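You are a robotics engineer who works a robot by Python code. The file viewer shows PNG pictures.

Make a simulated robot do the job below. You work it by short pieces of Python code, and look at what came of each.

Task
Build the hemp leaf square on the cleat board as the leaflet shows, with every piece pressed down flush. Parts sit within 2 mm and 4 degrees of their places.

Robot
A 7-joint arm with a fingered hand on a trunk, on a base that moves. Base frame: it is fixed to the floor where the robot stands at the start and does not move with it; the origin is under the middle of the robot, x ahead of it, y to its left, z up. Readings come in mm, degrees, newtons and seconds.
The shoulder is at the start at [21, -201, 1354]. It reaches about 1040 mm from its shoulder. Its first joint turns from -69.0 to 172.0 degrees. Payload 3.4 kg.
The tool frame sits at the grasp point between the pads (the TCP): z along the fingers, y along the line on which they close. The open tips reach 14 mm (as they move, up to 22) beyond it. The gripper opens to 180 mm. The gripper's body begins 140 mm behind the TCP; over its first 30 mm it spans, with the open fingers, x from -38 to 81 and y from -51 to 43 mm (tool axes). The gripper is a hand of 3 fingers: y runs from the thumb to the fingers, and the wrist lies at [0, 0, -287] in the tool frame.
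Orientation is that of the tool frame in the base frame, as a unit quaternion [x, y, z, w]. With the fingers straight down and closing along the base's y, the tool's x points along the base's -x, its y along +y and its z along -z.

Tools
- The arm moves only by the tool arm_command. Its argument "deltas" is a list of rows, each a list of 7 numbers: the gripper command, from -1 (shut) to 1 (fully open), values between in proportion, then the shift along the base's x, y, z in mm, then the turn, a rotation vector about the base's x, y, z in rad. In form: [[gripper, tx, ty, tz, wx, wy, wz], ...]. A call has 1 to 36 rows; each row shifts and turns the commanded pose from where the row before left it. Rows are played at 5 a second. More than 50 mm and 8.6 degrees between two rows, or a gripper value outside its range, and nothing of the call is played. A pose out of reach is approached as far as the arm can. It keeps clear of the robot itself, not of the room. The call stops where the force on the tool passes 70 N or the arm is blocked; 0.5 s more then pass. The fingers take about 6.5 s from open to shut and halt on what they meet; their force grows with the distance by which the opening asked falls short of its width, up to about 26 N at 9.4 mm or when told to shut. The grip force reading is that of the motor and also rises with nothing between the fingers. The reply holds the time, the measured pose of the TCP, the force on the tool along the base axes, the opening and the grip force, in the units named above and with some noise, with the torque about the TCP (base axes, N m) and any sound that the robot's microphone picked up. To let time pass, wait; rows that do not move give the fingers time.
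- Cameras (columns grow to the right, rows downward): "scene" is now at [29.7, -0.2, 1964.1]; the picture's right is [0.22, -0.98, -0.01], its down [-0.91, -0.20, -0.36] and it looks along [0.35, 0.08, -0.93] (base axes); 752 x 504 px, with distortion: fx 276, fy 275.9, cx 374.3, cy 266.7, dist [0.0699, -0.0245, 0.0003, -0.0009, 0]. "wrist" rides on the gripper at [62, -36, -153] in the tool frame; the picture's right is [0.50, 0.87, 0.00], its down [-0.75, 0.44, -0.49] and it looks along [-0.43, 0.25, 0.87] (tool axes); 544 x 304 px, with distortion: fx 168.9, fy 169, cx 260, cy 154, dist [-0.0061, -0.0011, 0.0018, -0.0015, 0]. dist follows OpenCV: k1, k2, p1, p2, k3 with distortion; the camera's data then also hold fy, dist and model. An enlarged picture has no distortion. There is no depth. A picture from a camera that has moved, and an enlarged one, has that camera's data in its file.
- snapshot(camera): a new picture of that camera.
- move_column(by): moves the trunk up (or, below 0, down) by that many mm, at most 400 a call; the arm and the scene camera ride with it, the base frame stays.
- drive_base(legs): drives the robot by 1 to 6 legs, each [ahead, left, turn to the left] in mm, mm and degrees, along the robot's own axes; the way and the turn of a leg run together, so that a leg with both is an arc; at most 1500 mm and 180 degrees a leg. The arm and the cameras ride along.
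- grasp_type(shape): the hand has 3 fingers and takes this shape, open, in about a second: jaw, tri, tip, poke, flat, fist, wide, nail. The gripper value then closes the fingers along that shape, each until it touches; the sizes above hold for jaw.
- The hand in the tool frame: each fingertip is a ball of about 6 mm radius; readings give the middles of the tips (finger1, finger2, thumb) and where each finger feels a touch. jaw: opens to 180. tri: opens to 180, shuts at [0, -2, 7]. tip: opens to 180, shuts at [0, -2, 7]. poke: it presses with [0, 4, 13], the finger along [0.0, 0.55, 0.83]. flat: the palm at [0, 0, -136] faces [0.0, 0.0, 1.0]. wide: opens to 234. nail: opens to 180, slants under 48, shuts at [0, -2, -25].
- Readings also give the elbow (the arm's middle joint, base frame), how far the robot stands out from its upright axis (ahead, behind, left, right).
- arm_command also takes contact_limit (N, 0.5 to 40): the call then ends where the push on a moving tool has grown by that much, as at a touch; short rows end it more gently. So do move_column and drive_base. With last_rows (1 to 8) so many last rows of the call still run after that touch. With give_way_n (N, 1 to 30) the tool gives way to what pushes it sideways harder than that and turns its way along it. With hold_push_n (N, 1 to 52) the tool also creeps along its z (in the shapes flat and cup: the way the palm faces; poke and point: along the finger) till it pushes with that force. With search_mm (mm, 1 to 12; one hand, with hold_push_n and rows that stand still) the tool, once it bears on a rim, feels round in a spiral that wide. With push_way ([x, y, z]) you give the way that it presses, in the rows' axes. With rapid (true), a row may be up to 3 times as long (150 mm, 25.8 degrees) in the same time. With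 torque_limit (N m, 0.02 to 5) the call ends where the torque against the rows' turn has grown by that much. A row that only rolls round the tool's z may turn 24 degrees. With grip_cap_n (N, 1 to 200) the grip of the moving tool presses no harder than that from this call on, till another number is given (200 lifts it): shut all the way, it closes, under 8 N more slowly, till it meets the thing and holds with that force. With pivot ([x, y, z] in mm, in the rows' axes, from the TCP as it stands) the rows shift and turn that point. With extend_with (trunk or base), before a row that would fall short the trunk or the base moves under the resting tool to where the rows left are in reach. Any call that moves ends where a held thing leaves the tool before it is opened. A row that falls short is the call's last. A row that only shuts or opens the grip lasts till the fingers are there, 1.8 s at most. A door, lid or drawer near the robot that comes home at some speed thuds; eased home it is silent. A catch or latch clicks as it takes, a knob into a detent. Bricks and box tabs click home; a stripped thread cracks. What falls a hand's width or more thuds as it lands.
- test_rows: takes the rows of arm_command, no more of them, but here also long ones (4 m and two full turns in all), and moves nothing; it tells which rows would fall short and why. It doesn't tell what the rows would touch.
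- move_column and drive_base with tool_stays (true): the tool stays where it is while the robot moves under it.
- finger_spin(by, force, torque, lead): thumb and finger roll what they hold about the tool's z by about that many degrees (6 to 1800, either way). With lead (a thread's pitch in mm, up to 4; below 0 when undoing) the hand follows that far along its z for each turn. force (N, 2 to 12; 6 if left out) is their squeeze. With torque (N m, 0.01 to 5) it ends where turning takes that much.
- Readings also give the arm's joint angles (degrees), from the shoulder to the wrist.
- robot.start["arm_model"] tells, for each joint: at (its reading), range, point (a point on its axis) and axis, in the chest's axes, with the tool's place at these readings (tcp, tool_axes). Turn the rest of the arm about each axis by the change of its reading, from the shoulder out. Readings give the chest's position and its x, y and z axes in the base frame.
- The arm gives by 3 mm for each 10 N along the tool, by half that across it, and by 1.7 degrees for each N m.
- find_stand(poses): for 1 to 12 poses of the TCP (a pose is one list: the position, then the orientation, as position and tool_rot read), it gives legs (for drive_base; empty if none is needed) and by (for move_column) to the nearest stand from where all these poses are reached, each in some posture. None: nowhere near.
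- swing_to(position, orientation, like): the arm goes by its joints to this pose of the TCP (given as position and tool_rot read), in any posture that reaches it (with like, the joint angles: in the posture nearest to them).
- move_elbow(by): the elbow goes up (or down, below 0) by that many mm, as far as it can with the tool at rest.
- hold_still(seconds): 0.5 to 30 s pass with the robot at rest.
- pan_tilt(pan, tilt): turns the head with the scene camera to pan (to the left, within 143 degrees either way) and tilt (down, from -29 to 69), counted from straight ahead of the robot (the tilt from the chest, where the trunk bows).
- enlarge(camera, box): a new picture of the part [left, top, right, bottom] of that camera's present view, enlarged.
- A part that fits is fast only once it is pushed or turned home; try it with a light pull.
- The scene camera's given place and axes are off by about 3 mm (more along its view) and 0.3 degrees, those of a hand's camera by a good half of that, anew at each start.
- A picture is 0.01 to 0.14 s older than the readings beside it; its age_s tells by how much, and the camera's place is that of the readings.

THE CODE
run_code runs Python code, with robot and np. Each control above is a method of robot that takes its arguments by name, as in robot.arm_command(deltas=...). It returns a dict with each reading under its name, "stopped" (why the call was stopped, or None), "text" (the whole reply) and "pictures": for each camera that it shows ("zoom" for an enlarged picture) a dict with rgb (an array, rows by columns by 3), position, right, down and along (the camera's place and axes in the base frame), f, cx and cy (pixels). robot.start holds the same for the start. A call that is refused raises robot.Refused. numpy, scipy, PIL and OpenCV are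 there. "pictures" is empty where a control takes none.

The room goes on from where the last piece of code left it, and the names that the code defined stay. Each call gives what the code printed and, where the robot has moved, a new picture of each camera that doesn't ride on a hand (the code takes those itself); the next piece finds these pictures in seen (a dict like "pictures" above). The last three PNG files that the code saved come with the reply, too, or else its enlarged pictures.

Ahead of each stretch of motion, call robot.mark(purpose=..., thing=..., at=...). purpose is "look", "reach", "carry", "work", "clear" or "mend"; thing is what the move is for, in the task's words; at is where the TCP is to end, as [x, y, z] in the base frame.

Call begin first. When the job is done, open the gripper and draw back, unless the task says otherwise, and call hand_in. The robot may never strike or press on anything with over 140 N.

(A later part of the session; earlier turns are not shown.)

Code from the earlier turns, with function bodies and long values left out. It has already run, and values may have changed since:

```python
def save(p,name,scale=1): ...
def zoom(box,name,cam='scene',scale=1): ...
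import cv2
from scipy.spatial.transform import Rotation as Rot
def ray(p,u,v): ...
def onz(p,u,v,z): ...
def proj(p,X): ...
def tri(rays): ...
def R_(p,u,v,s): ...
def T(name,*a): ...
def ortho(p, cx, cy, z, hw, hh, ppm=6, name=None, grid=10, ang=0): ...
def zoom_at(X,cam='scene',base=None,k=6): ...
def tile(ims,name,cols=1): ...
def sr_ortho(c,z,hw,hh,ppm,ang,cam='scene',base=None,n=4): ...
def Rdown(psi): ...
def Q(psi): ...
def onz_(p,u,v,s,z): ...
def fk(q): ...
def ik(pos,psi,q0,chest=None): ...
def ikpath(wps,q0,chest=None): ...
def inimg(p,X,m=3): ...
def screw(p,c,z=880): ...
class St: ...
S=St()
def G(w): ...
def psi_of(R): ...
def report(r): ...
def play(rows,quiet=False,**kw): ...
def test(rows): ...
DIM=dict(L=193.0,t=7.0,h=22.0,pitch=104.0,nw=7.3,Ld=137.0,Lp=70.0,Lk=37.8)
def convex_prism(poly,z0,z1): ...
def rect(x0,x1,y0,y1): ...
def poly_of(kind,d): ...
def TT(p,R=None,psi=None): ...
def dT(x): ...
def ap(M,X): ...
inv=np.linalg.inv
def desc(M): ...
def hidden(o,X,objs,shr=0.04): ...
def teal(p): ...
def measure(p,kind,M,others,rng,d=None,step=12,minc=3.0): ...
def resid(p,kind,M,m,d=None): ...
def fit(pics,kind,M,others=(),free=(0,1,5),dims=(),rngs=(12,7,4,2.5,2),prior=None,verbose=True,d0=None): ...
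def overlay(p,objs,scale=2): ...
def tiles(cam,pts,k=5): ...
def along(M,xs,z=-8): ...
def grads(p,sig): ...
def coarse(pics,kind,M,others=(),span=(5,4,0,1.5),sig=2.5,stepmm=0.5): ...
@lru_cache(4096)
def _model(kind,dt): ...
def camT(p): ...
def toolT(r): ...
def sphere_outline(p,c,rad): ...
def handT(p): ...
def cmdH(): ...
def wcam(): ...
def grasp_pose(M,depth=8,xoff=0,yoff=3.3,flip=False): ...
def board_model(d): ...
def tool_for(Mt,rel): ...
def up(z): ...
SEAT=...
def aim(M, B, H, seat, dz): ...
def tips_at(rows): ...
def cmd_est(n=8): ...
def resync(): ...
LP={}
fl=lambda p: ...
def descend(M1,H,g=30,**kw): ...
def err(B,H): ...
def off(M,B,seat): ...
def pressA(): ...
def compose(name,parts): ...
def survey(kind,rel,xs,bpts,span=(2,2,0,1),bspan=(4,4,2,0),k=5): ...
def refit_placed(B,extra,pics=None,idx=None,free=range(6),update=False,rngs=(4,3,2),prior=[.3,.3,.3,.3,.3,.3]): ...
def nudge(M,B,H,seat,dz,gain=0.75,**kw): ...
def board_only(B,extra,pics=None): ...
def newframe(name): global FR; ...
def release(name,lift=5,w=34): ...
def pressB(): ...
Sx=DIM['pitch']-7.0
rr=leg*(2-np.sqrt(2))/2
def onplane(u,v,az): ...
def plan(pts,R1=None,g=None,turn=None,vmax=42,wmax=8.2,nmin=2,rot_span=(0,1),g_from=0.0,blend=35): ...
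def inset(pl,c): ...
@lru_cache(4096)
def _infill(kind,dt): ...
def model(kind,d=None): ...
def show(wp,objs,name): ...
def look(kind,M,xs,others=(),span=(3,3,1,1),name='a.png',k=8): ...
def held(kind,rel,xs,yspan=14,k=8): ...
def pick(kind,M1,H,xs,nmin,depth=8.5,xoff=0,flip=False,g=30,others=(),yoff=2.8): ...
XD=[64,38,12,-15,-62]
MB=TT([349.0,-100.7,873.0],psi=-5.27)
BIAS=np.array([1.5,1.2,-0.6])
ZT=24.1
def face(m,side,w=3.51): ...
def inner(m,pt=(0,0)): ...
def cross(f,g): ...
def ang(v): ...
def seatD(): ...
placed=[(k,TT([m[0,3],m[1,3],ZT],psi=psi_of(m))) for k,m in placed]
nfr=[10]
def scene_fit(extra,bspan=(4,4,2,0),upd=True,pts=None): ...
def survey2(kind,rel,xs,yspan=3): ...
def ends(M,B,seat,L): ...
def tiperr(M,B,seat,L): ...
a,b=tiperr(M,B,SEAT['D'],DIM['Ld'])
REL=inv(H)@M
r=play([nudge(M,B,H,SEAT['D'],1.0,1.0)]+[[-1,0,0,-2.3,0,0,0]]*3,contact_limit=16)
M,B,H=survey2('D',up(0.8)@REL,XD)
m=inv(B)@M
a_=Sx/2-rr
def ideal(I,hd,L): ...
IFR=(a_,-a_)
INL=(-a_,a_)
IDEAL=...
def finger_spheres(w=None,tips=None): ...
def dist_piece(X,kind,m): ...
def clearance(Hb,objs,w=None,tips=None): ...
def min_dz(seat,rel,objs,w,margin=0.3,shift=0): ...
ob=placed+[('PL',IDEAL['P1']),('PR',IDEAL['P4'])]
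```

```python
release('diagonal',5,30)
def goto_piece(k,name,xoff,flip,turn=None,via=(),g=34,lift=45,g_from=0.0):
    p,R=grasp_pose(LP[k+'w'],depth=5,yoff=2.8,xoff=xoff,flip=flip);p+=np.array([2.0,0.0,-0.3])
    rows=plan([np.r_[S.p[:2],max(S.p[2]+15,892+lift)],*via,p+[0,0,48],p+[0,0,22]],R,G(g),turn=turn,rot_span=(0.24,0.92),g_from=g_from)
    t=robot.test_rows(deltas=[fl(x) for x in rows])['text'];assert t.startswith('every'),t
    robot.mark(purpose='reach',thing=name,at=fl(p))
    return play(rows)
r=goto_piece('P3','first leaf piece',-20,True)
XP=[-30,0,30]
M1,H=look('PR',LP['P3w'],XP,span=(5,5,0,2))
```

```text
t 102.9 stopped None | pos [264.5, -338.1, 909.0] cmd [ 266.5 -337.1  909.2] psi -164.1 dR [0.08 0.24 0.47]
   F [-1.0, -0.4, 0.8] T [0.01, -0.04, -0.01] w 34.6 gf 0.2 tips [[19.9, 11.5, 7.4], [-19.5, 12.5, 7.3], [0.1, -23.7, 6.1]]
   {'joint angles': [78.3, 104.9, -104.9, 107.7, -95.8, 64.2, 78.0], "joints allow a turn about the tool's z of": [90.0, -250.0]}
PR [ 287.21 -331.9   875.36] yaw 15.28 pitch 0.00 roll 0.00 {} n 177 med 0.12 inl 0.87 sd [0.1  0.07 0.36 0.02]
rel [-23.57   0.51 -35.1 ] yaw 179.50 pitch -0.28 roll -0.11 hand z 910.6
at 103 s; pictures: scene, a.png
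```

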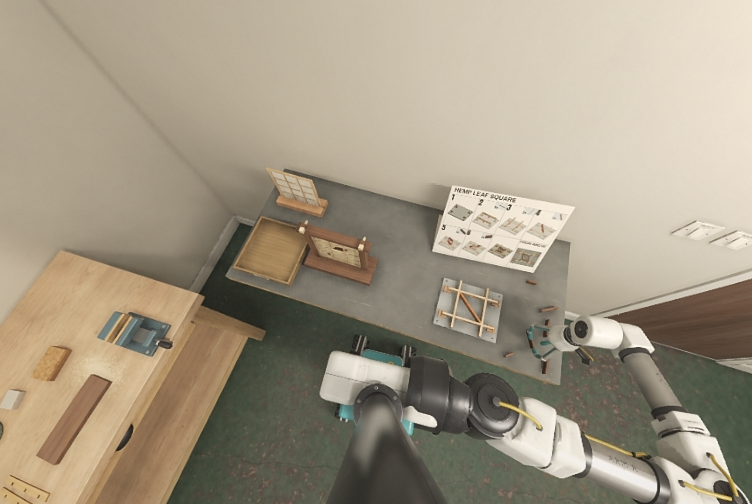

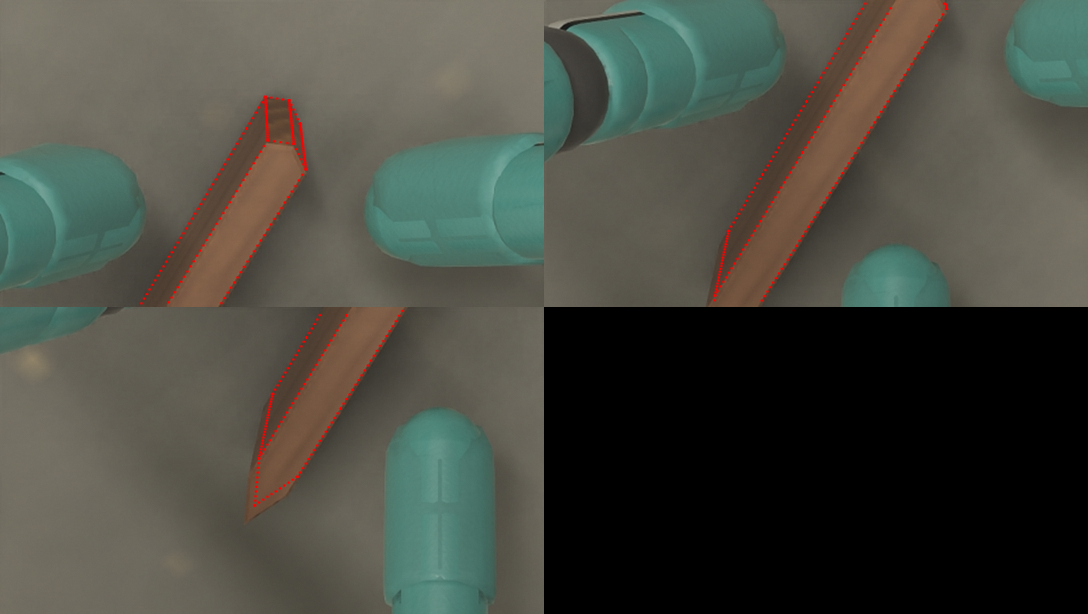

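```python
_measure0=measure
def measure(p,kind,M,others,rng,d=None,**kw):
    out=_measure0(p,kind,M,others,rng,d,minc=1.8 if kind in('PL','PR','K','D') else 3.0)
    if kind in ('PL','PR','K','D') and len(out):
        m=np.array(out);ei=m[:,0].astype(int);cnt=np.bincount(ei)[ei];m[:,6]=np.sqrt(m[:,6])*np.minimum(1,np.sqrt(3/cnt));return m
    return out
M0=TT([284.2,-334.6,885],psi=15.3)
wp=tiles('wrist',along(M0,[-30,-5,28],-10),12)
Mc=coarse(wp,'PR',M0,span=(3,2,0,0),sig=4,stepmm=0.3)
M1=fit(wp,'PR',Mc,free=(0,1,5),rngs=(8,6,4,3))
TOPLOOP=True
M2=fit(wp,'PR',M1,free=(0,1,2,5),dims=('ci','ti','h'),rngs=(3,3,2.5,2.5))
fit(wp,'PL',M1,free=(0,1,2,5),dims=('ci','ti','h'),rngs=(3,3,2.5,2.5))
TOPLOOP=False
fit(wp,'PR',M1,free=(0,1,2,5),dims=('ci','ti'),rngs=(3,3,2.5,2.5))
tile([overlay(p,[('PR',M1)],2) for p in (wp[0],wp[-1])],'a.png')
tile([cv2.resize(np.clip(p['rgb']*1.7,0,255).astype(np.uint8),None,fx=2,fy=2,interpolation=cv2.INTER_CUBIC) for p in (wp[0],wp[-1])],'b.png')
```

```text
PR [ 285.61 -334.02  885.  ] yaw 15.25 pitch 0.00 roll 0.00 {} n 220 med 0.09 inl 0.92 sd [0.02 0.01 0.02]
PR [ 285.53 -334.09  885.34] yaw 15.29 pitch 0.00 roll 0.00 {'ci': np.float64(0.52), 'ti': np.float64(7.03), 'h': np.float64(23.6)} n 336 med 0.03 inl 0.99 sd [0.04 0.02 0.12 0.02 0.01 0.02 0.1 ]
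PL [ 285.76 -333.96  884.96] yaw 15.29 pitch 0.00 roll 0.00 {'ci': np.float64(0.51), 'ti': np.float64(7.05), 'h': np.float64(23.54)} n 326 med 0.03 inl 0.99 sd [0.07 0.03 0.15 0.02 0.02 0.02 0.14]
PR [ 285.52 -334.11  885.35] yaw 15.30 pitch 0.00 roll 0.00 {'ci': np.float64(0.47), 'ti': np.float64(7.03)} n 222 med 0.03 inl 0.99 sd [0.05 0.03 0.17 0.02 0.05 0.02]
at 103 s; pictures: a.png, b.png
```

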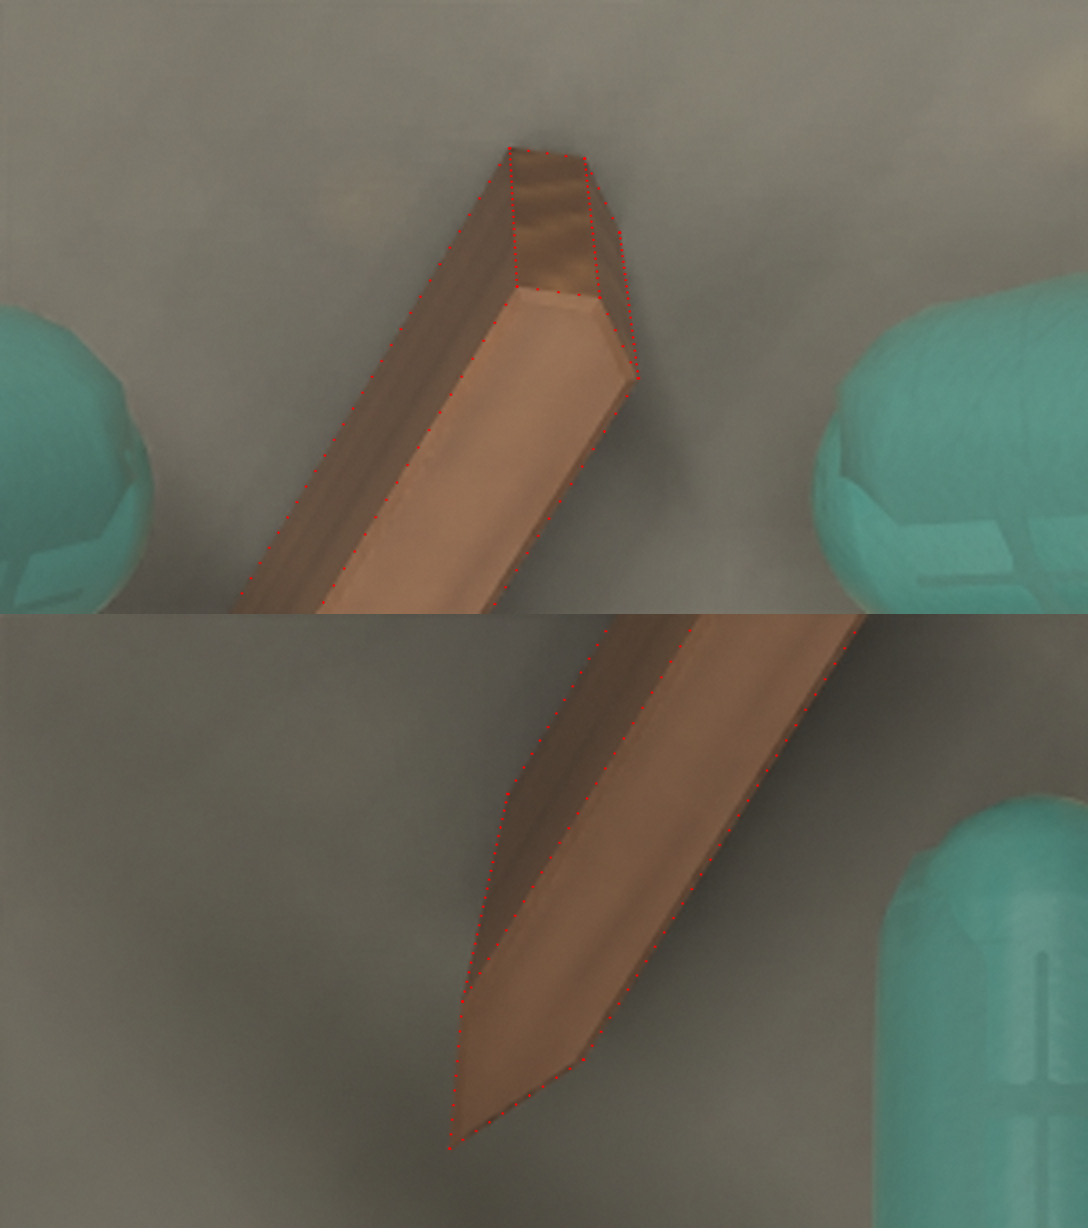

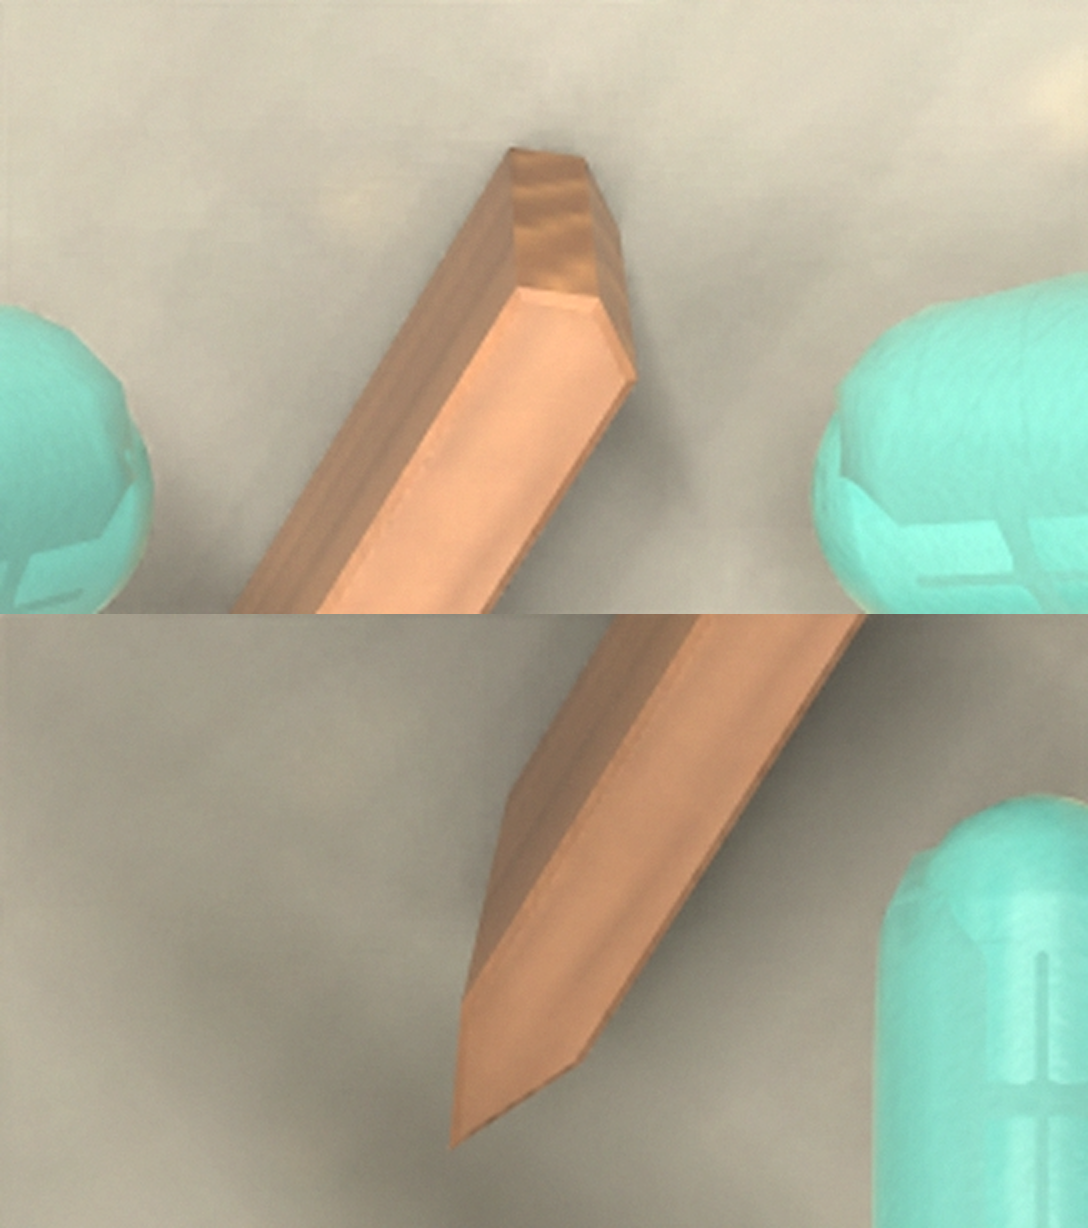

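```python
DIM.update(ci=0.51,ti=7.02,Lp=71.1,bl=0.,br=0.);TOPLOOP=True
_poly0=poly_of
def poly_of(kind,d):
    pl=_poly0(kind,d);pl[2]=(pl[2][0]+d.get('bl',0),pl[2][1]);pl[4]=(pl[4][0]+d.get('br',0),pl[4][1]);return pl
def look(kind,M,xs,others=(),span=(3,3,0,1),name='a.png',k=11):
    wp=tiles('wrist',along(M,xs,-10),k)
    Mc=coarse(wp,kind,M,others,span=span,sig=4)
    Mc=coarse(wp,kind,Mc,others,span=(1.2,0.9,2,0),sig=2,stepmm=0.15)
    M1=fit(wp,kind,Mc,others,free=(0,1,5),rngs=(5,4),verbose=False)
    M1=fit(wp,kind,M1,others,free=(0,1,2,5),rngs=(4,3,2.5),prior=[0,0,.7,0,0,0]);H=handT(wp[0]);print('rel',desc(inv(H)@M1),'hand z %.1f'%H[2,3])
    show(wp,[(kind,M1)],name);look.wp=wp
    return M1,H
def held(kind,rel,xs,yspan=14,k=11,others=()):
    H2=handT(wcam());M1=H2@rel
    wp=tiles('wrist',along(M1,xs),5)
    piv=TT([*inv(rel)[:2,3],0])
    M1=coarse(wp,kind,M1,others,span=(3,2.5+yspan*0.35,0,yspan),stepmm=0.5)
    wp=tiles('wrist',along(M1,xs,-10),k)
    M1=coarse(wp,kind,M1,others,span=(1.5,1.0,1,1),sig=3,stepmm=0.25)
    best=None
    for roll in (-3,0,3):
        Mx=fit(wp,kind,M1@dT(np.array([0,0,0,roll,0,0.])),others,free=(0,1,3,5),rngs=(8,5),verbose=False)
        Mx=fit(wp,kind,Mx,others,free=range(6),rngs=(6,4,3,2.5),prior=[.1,.1,.7,.1,.5,.1],verbose=False)
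        sc=sum((m[:,6]**2*(abs(resid(p,kind,Mx,m)/m[:,6])<0.6)).sum() for p,m in fit.ms)
        if best is None or sc>best[0]:best=(sc,Mx)
    M1=fit(wp,kind,best[1],others,free=range(6),rngs=(2.5,2.5),prior=[.1,.1,.3,.1,.3,.1])
    show(wp,[(kind,M1)],'b.png')
    rel=inv(H2)@M1;print('held',desc(rel),'score %.0f'%best[0]);held.wp=wp;return rel
M1,H=look('PR',M1,XP);fit(look.wp,'PR',M1,dims=('bl','br'),rngs=(3,3))
REL=pick('PR',M1,H,XP,150,depth=5.2,xoff=-20,flip=True,g=28)
```

```text
PR [ 285.41 -334.25  885.67] yaw 15.27 pitch 0.00 roll 0.00 {} n 323 med 0.04 inl 1.00 sd [0.05 0.03 0.16 0.02]
rel [-21.15   2.26 -24.8 ] yaw 179.49 pitch -0.28 roll -0.11 hand z 910.6
PR [ 285.44 -334.24  885.67] yaw 15.29 pitch 0.00 roll 0.00 {'bl': np.float64(-0.06), 'br': np.float64(-0.04)} n 326 med 0.04 inl 1.00 sd [0.03 0.01 0.02 0.06 0.06]
PR [ 285.51 -334.54  883.75] yaw 14.58 pitch 0.00 roll 0.00 {} n 324 med 0.06 inl 1.00 sd [0.04 0.03 0.14 0.02]
rel [-20.51   3.34  -2.1 ] yaw 179.62 pitch 0.00 roll -0.24 hand z 885.9
t 105.8 stopped None | pos [265.8, -336.5, 886.8] cmd [ 267.3 -336.   886.6] psi -165.1 dR [0.11 0.01 0.04]
   F [-0.5, -0.6, 0.4] T [0.0, 0.0, -0.03] w 9.3 gf 25.4 tips [[2.6, 3.7, 5.8], [-4.5, 4.0, 6.0], [-0.2, -9.9, 4.7]]
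   {'mean force': [0.02, -0.2, 0.13], 'touch': [None, None, [0.0, -7.2, 5.1]], 'joint angles': [76.8, 103.1, -107.2, 106.1, -96.2, 60.2, 79.3], "joints allow a turn about the tool's z of": [90.0, -250.0]}
PR [ 285.9  -334.34  885.37] yaw 14.09 pitch 1.09 roll -1.86 {} n 230 med 0.05 inl 1.00 sd [0.05 0.03 0.13 0.05 0.06 0.02]
held [-20.64   3.17  -0.52] yaw 179.10 pitch 1.13 roll -2.08 score 45
at 106 s; pictures: scene, a.png, b.png
```

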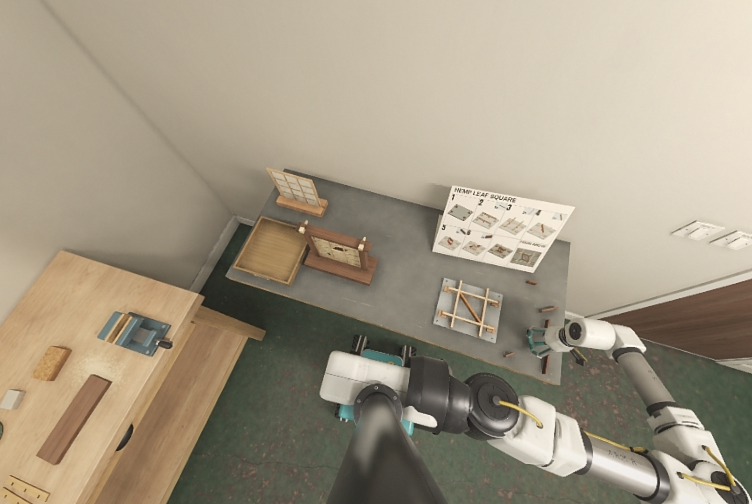

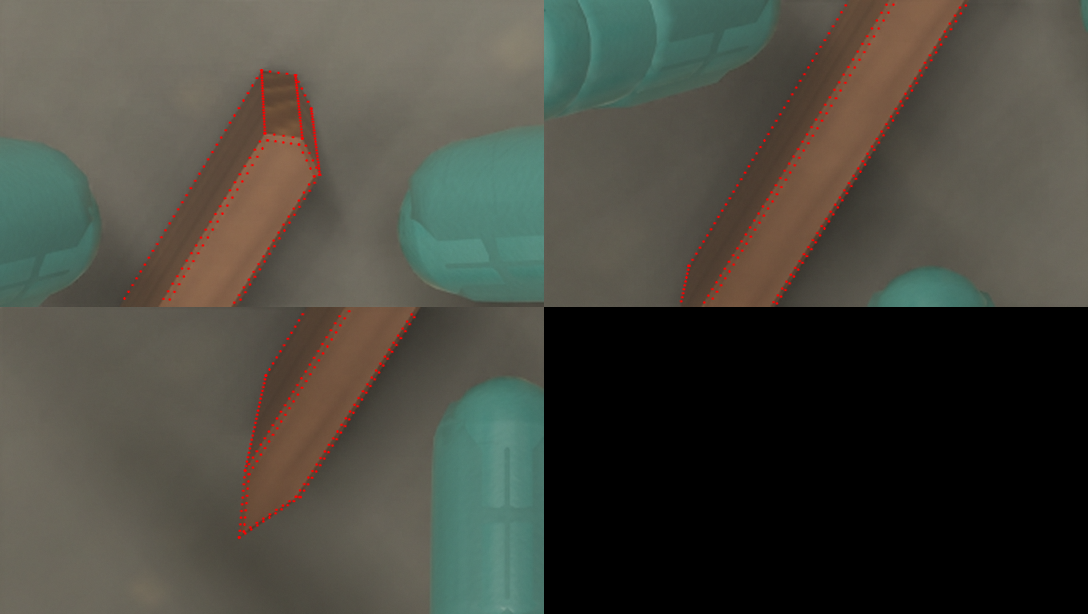

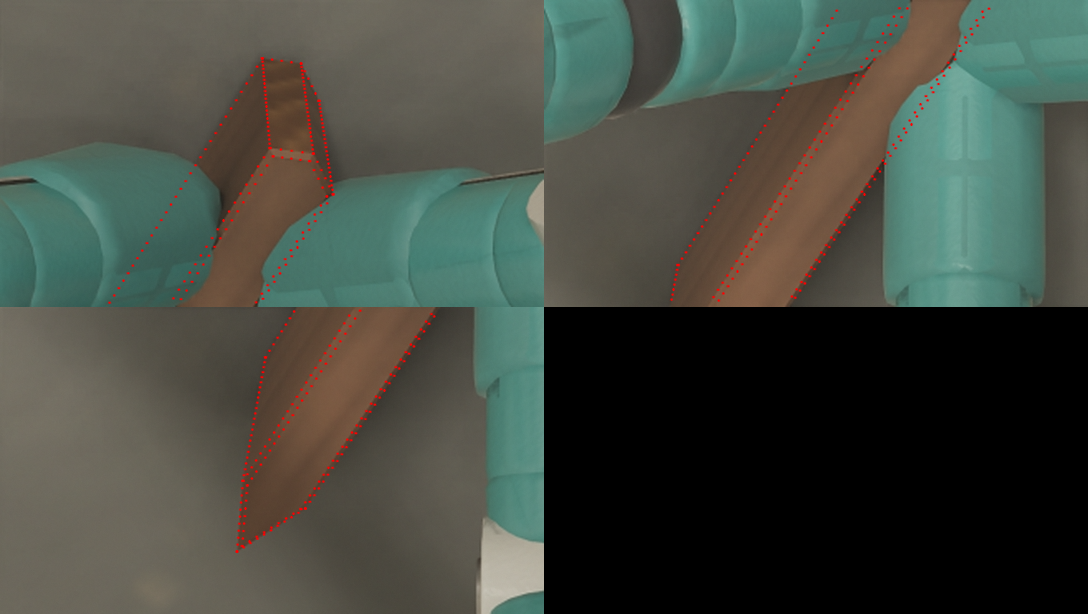

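```python
def triangle(side):
    pt=(-22,22) if side=='NL' else (22,-22)
    fd=inner(placed[4][1],pt);fa=inner(placed[0 if side=='NL' else 1][1]);fb=inner(placed[3 if side=='NL' else 2][1])
    x=np.linalg.solve([[*f[0],-1] for f in (fd,fa,fb)],[f[1] for f in (fd,fa,fb)])
    return x[:2],cross(fd,fa),cross(fd,fb),cross(fa,fb)
def seatP(side,kind,frac=0.6):
    I,Ca,Cb,Ck=triangle(side);C=Ca if kind=='PL' else Cb;l=np.linalg.norm(C-I);e=(C-I)/l;print('slack %.2f'%(l-DIM['Lp']))
    return TT([*(I+e*(DIM['Lp']/2+frac*(l-DIM['Lp']))),ZT],psi=ang(e))
def back(s,d): return s@TT([-d,0,0])
SEAT['P3']=seatP('NL','PR');print(desc(SEAT['P3']),desc(IDEAL['P3']))
def carry(seat,name,turn=None,via=(),dz=27,rot_span=(0.25,0.88)):
    p,R=tool_for(MB@up(dz)@seat,REL);p+=BIAS
    rows=plan([np.r_[S.p[:2],944],*via,[p[0],p[1]-5,944],p],R,rot_span=rot_span,blend=32,turn=turn)
    t=robot.test_rows(deltas=[fl(x) for x in rows])['text'];assert t.startswith('every'),t
    robot.mark(purpose='carry',thing=name,at=fl(p-[0,0,dz]))
    return play(rows)
BIAS=np.array([1.2,1.3,-1.0])
r=carry(back(SEAT['P3'],2),'first leaf piece')
M,B,H=survey2('PR',REL,XP);SEAT['P3']=seatP('NL','PR');ends(M,B,SEAT['P3'],DIM['Lp']);REL=inv(H)@M
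for dz in (0,1,2,3,4,6,8): print(dz,[clearance(up(dz)@SEAT['P3']@inv(REL),placed,w).round(1) for w in (None,14,16)])
```

```text
slack 1.00
[11.51 35.82 24.1 ] yaw 22.86 pitch 0.00 roll 0.00 [11.23 35.57 24.1 ] yaw 22.50 pitch 0.00 roll 0.00
t 108.9 stopped None | pos [341.8, -68.4, 923.3] cmd [342.5 -68.9 923.3] psi -161.7 dR [ 0.07  0.03 -0.16]
   F [0.2, -0.3, 0.1] T [0.01, -0.01, 0.02] w 9.3 gf 26.8 tips [[2.6, 3.7, 5.8], [-4.5, 4.0, 6.0], [-0.2, -9.9, 4.7]]
   {'touch': [None, None, [-0.7, -6.9, 5.2]], 'joint angles': [78.8, 73.3, -101.1, 122.8, -104.2, 71.5, 123.4], "joints allow a turn about the tool's z of": [50.0, -290.0]}
PR [362.4  -66.54 924.67] yaw 17.35 pitch 0.00 roll 0.02 {} n 225 med 0.07 inl 0.97 sd [0.05 0.03 0.14 0.05 0.06 0.03]
held [-20.64   3.29  -0.48] yaw 178.97 pitch 1.12 roll -2.17 score 47
board [349.96 -99.48 873.76] yaw -5.30 pitch 0.14 roll -0.10 {} n 415 med 0.16 inl 0.84 sd [0.01 0.02 0.02 0.02 0.02 0.01]
0 A [-52.76  -0.3   24.1 ] yaw -90.11 pitch 0.00 roll -0.04 n 190
1 A [53.01  0.44 24.1 ] yaw -90.11 pitch 0.00 roll 0.19 n 296
2 B [ 2.000e-02 -5.282e+01  2.410e+01] yaw 0.39 pitch -0.00 roll -0.03 n 361
3 B [ 0.23 52.94 24.1 ] yaw 0.40 pitch -0.00 roll 0.15 n 212
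4 D [ 0.37 -0.61 24.1 ] yaw -134.42 pitch 0.00 roll 0.03 n 233
actual-cmd [-1.8  -2.29  0.82] [ 0.19 -0.11 -0.08]
slack 0.95
off [-3.02 -0.72 26.9   0.06 -0.17 -0.34] 
 bottom front [-2.95 -0.91  3.51] back [-2.95 -0.49  3.3 ]
0 [array([8.6, 1.9, 2.1]), array([ 9.5, -3.2, -1.5]), array([ 9.3, -3.9, -2.3])]
1 [array([8.7, 2.4, 2.7]), array([ 9.5, -2.7, -1. ]), array([ 9.4, -3.5, -1.8])]
2 [array([8.9, 2.8, 3.3]), array([ 9.5, -2.3, -0.4]), array([ 9.4, -3. , -1.2])]
3 [array([9.1, 3.3, 3.9]), array([ 9.7, -1.8,  0.1]), array([ 9.6, -2.4, -0.7])]
4 [array([9.3, 3.7, 4.5]), array([ 9.9, -1.2,  0.6]), array([ 9.8, -1.9, -0.1])]
6 [array([9.7, 4.8, 5.6]), array([10.3, -0.1,  1.7]), array([10.2, -0.8,  0.9])]
8 [array([10.2,  5.9,  6.7]), array([10.7,  1. ,  2.9]), array([10.6,  0.4,  2.2])]
at 109 s; pictures: scene, b.png, a.png
```

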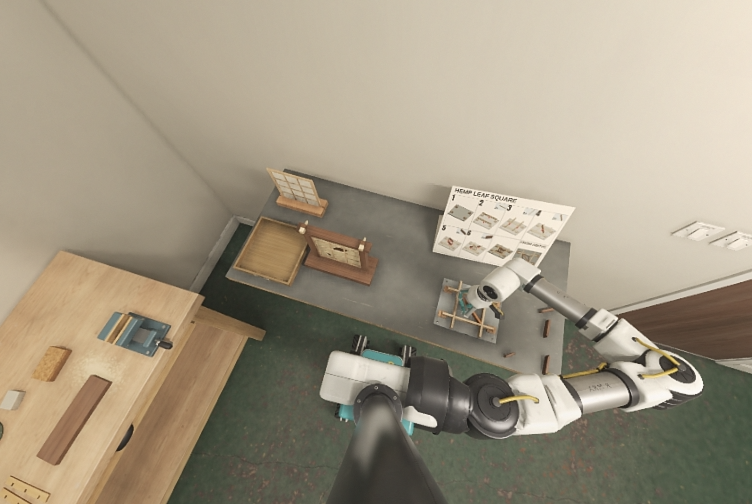

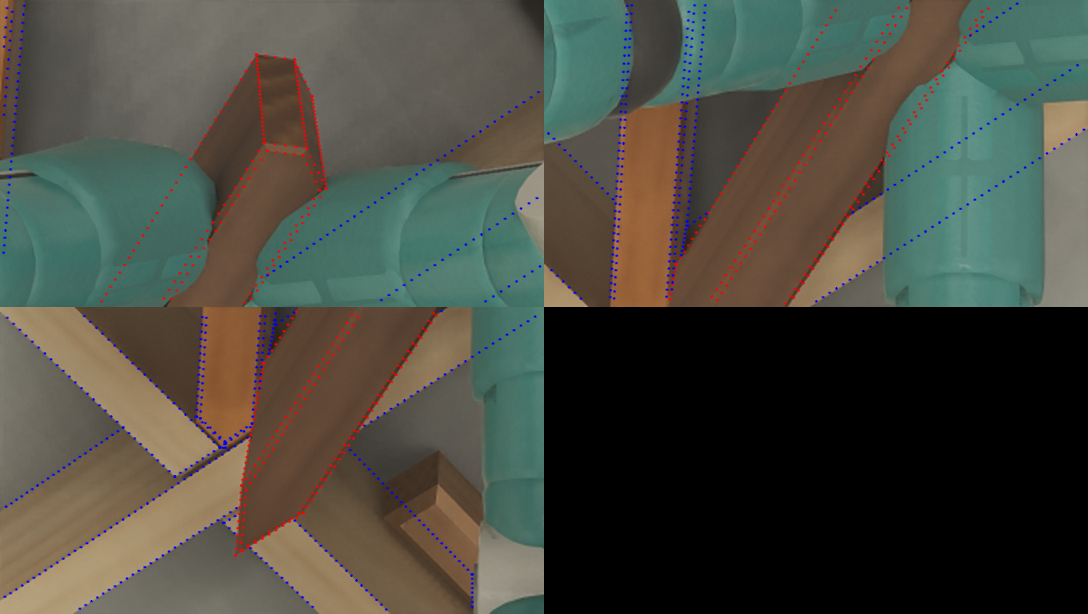

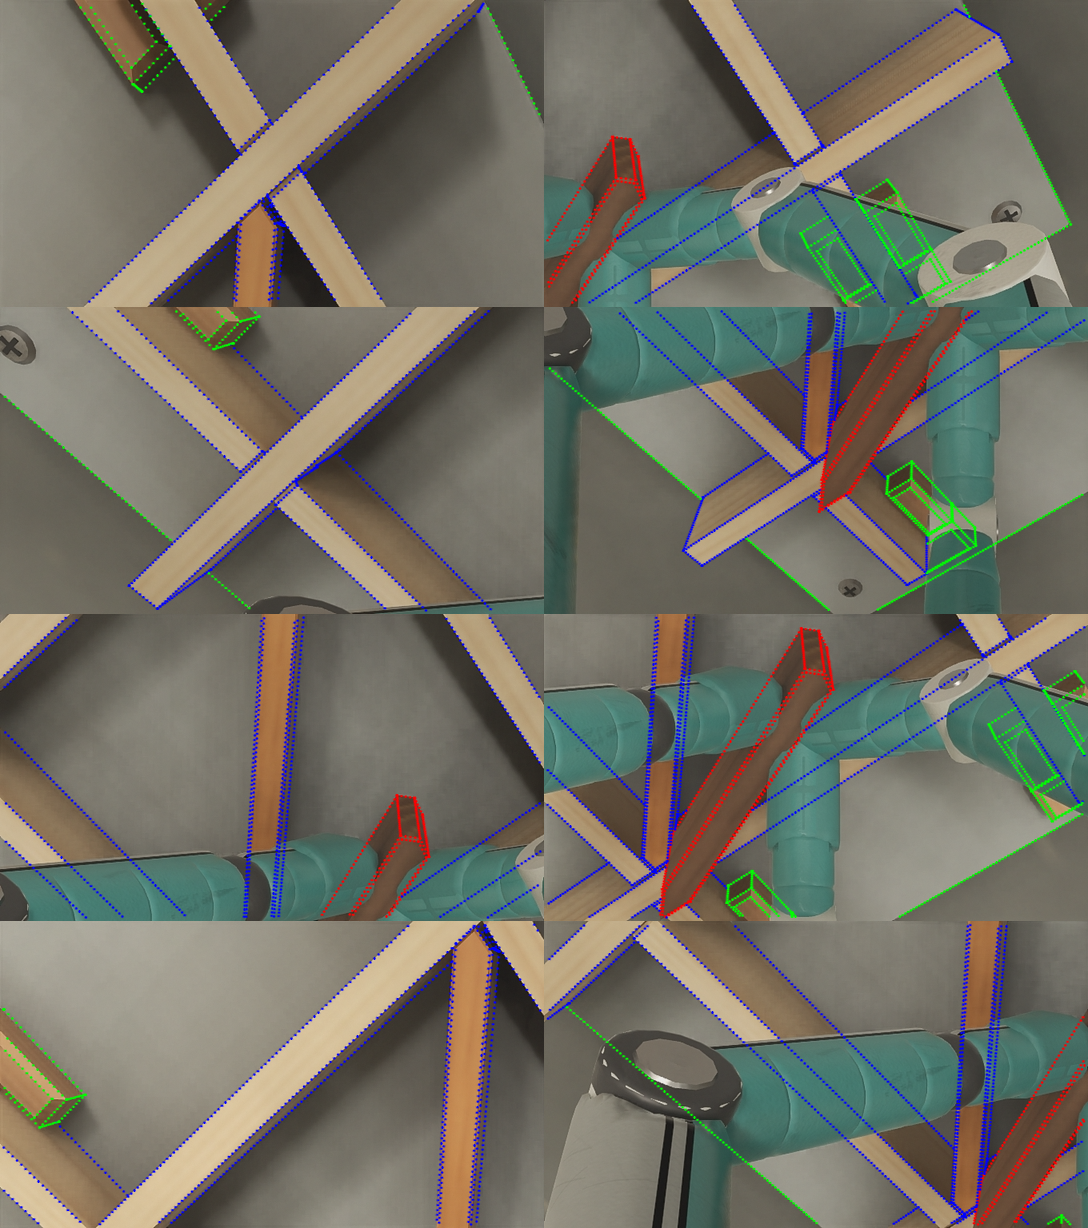

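```python
def triangle(side,true=True):
    pt=(-22,22) if side=='NL' else (22,-22)
    fd=inner(seatD() if true else placed[4][1],pt);fa=inner(placed[0 if side=='NL' else 1][1]);fb=inner(placed[3 if side=='NL' else 2][1])
    x=np.linalg.solve([[*f[0],-1] for f in (fd,fa,fb)],[f[1] for f in (fd,fa,fb)])
    return x[:2],cross(fd,fa),cross(fd,fb),cross(fa,fb)
SEAT['P3']=seatP('NL','PR')
def via_rows(M,B,H,steps):
    # steps: list of (seat,dz); rows that take the held piece through them
    rows=[];p0,R0=S.p,S.R
    for seat,dz in steps:
        p,R=aim(M,B,H,seat,dz);rows.append([S.g,*(p-p0),*Rot.from_matrix(R@R0.T).as_rotvec()]);p0,R0=p,R
    return rows
s=SEAT['P3'];sh=TT([0,-0.6,0])
r=play(via_rows(M,B,H,[(back(s,2.6)@sh,24),(back(s,2.6)@sh,20),(back(s,2.3)@sh,15.5),(back(s,1.8)@sh,11),(back(s,1.2)@sh,7)]),contact_limit=4)
if r['stopped']: resync()
M,B,H=survey2('PR',REL,XP);SEAT['P3']=seatP('NL','PR');ends(M,B,SEAT['P3'],DIM['Lp']);REL=inv(H)@M
```

```text
gap 140.26
slack 0.91
t 110.3 stopped None | pos [346.3, -66.9, 903.5] cmd [343.9 -68.2 903.5] psi -161.6 dR [ 0.16 -0.   -0.17]
   F [0.0, -0.8, 0.2] T [-0.01, 0.0, 0.0] w 9.3 gf 26.0 tips [[2.6, 3.7, 5.8], [-4.5, 4.0, 6.0], [-0.2, -9.9, 4.7]]
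   {'touch': [None, None, [-0.4, -6.9, 4.7]], 'joint angles': [76.8, 72.0, -101.7, 121.3, -105.9, 69.6, 123.8], "joints allow a turn about the tool's z of": [50.0, -290.0]}
PR [363.56 -65.69 905.54] yaw 17.30 pitch -0.01 roll -0.08 {} n 225 med 0.06 inl 0.99 sd [0.04 0.03 0.13 0.05 0.06 0.02]
held [-20.72   3.23  -0.61] yaw 179.04 pitch 1.17 roll -2.25 score 52
board [ 349.39 -100.35  873.57] yaw -5.42 pitch 0.04 roll -0.12 {} n 404 med 0.15 inl 0.85 sd [0.01 0.02 0.02 0.02 0.02 0.01]
0 A [-52.76  -0.33  24.1 ] yaw -90.12 pitch 0.00 roll -0.06 n 163
1 A [53.02  0.41 24.1 ] yaw -90.10 pitch 0.00 roll 0.20 n 303
2 B [ 4.000e-02 -5.287e+01  2.410e+01] yaw 0.39 pitch -0.00 roll -0.03 n 328
3 B [ 0.24 52.92 24.1 ] yaw 0.40 pitch -0.00 roll 0.15 n 239
4 D [ 0.92 -0.09 24.1 ] yaw -134.42 pitch 0.00 roll 0.06 n 332
actual-cmd [-1.53 -1.37  1.84] [ 0.32 -0.21 -0.2 ]
gap 140.29
slack 0.92
off [-0.65  0.23  7.95  0.01 -0.09 -0.06] 
 bottom front [ -0.61   0.19 -15.5 ] back [ -0.61   0.27 -15.61]
at 110 s; pictures: scene, b.png, a.png
```

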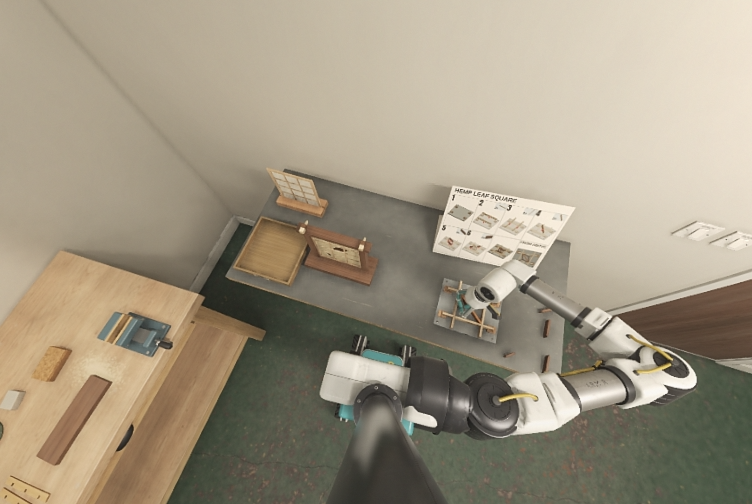

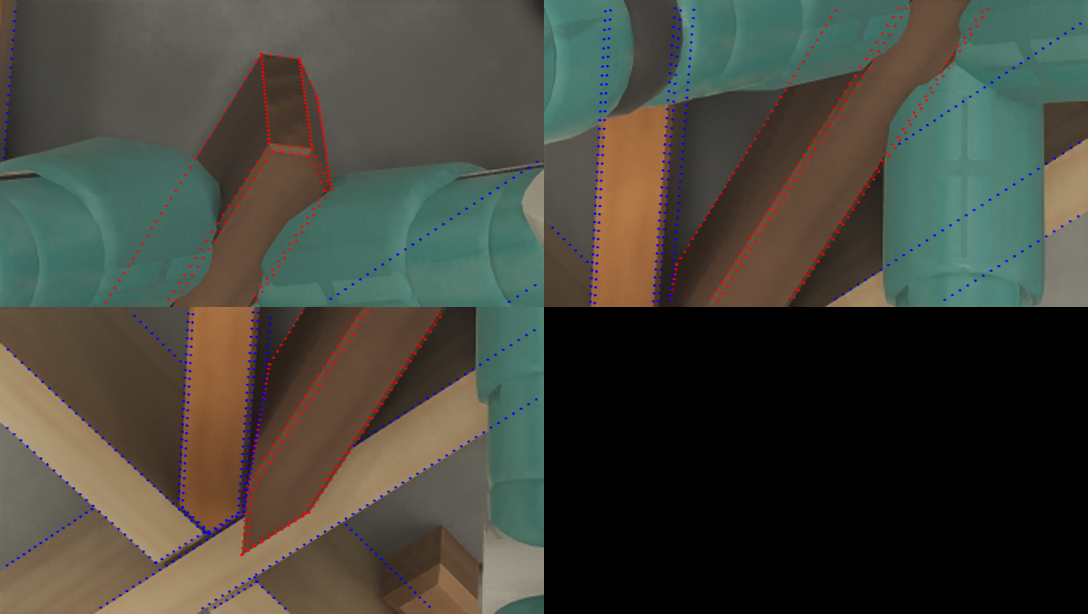

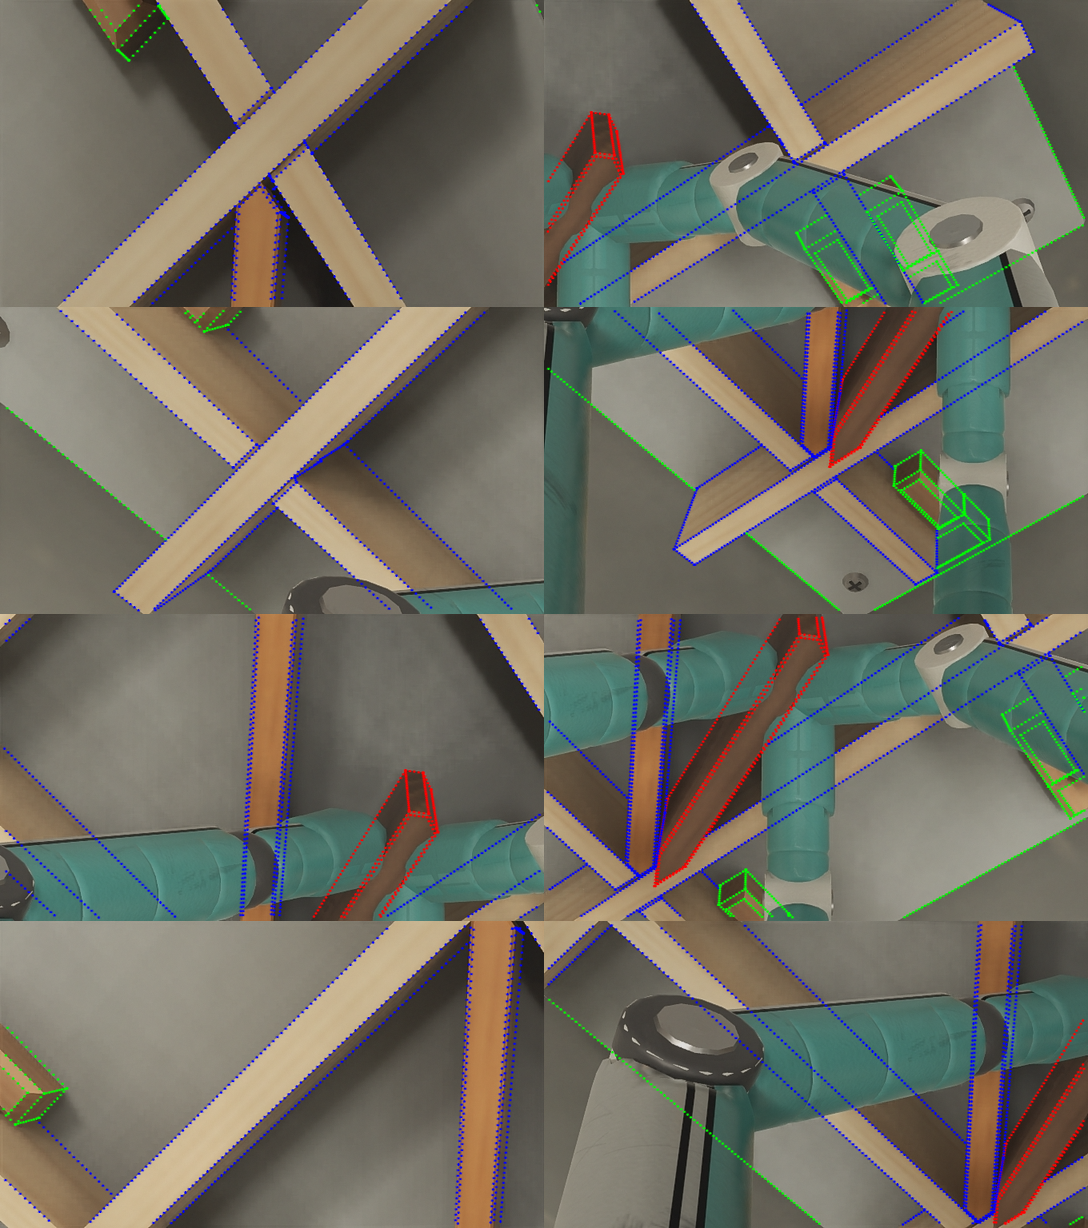

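```python
r=play([nudge(M,B,H,back(SEAT['P3'],-0.1),4.5,0.9),[-1,0,0,-2.0,0,0,0]],contact_limit=5,quiet=True)
if r['stopped']: resync()
robot.mark(purpose='clear',thing='first leaf piece',at=fl(S.p+[0,0,40]))
r=play([[G(15.5),0,0,0,0,0,0]])
def check_placed(idx=(),pts=None):
    B=scene_fit([]);nm='G%d'%nfr[0];out=[]
    for i in idx:
        k,m=placed[i];L=DIM[{'D':'Ld','P':'Lp','K':'Lk'}[k[0]]]
        wp=tiles('wrist',along(B@m,np.linspace(-L/2+5,L/2-5,3 if k!='D' else 5),-3),11)
        oth=[(kk,B@mm) for j,(kk,mm) in enumerate(placed) if j!=i]
        Mx=coarse(wp,k,B@m,oth,span=(2,2,0,2),sig=3,stepmm=0.25)
        Mx=fit(wp,k,Mx,oth,free=(0,1,5),rngs=(6,4),verbose=False)
        Mx=fit(wp,k,Mx,oth,free=(0,1,2,3,5),rngs=(4,3,2.5),prior=[.1,.1,1,.3,.3,.1]);print('  ->',desc(inv(B)@Mx));placed[i]=(k,inv(B)@Mx);out+=wp
    compose(nm,placed);show(scene_fit.wp,[('board',B),(nm,B)],'a.png')
    if out: show(out,[(nm,B)],'b.png')
    return B
placed.append(('PR',SEAT['P3']))
B=check_placed([5]);print(off(placed[5][1],np.eye(4),SEAT['P3']).round(2))
```

```text
t 112.0 stopped None | pos [344.1, -68.3, 897.6] cmd [344.6 -68.2 898.1] psi -161.1 dR [-0.02 -0.23  0.25]
   F [0.6, -0.2, 0.0] T [0.0, 0.0, -0.02] w 13.8 gf 0.0 tips [[4.6, 5.8, 6.8], [-6.2, 5.3, 7.5], [0.3, -12.7, 6.1]]
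   {'mean force': [0.21, -0.05, -0.12], 'touch': [None, None, [0.0, -7.3, 5.6]], 'joint angles': [76.3, 71.4, -101.9, 120.8, -106.7, 69.3, 123.8], "joints allow a turn about the tool's z of": [50.0, -290.0]}
board [349.5  -99.4  872.43] yaw -5.37 pitch 0.05 roll -0.07 {} n 405 med 0.18 inl 0.86 sd [0.02 0.03 0.02 0.02 0.02 0.01]
0 A [-52.79  -0.29  24.1 ] yaw -90.13 pitch 0.00 roll -0.11 n 154
1 A [53.    0.46 24.1 ] yaw -90.09 pitch 0.00 roll 0.19 n 300
2 B [ 5.000e-02 -5.281e+01  2.410e+01] yaw 0.40 pitch -0.00 roll -0.06 n 323
3 B [ 0.23 52.95 24.1 ] yaw 0.41 pitch -0.00 roll 0.17 n 253
4 D [ 0.87 -0.05 24.1 ] yaw -134.42 pitch 0.00 roll 0.07 n 367
5 PR [11.51 35.88 24.1 ] yaw 23.02 pitch 0.00 roll -0.34 n 150
PR [364.3  -64.66 896.56] yaw 17.71 pitch 0.07 roll -0.48 {} n 269 med 0.09 inl 0.93 sd [0.07 0.04 0.14 0.05 0.02]
  -> [11.47 35.95 24.18] yaw 23.08 pitch 0.00 roll -0.43
[ 0.02  0.13  0.08 -0.43  0.    0.31]
at 112 s; pictures: scene, a.png, b.png
```

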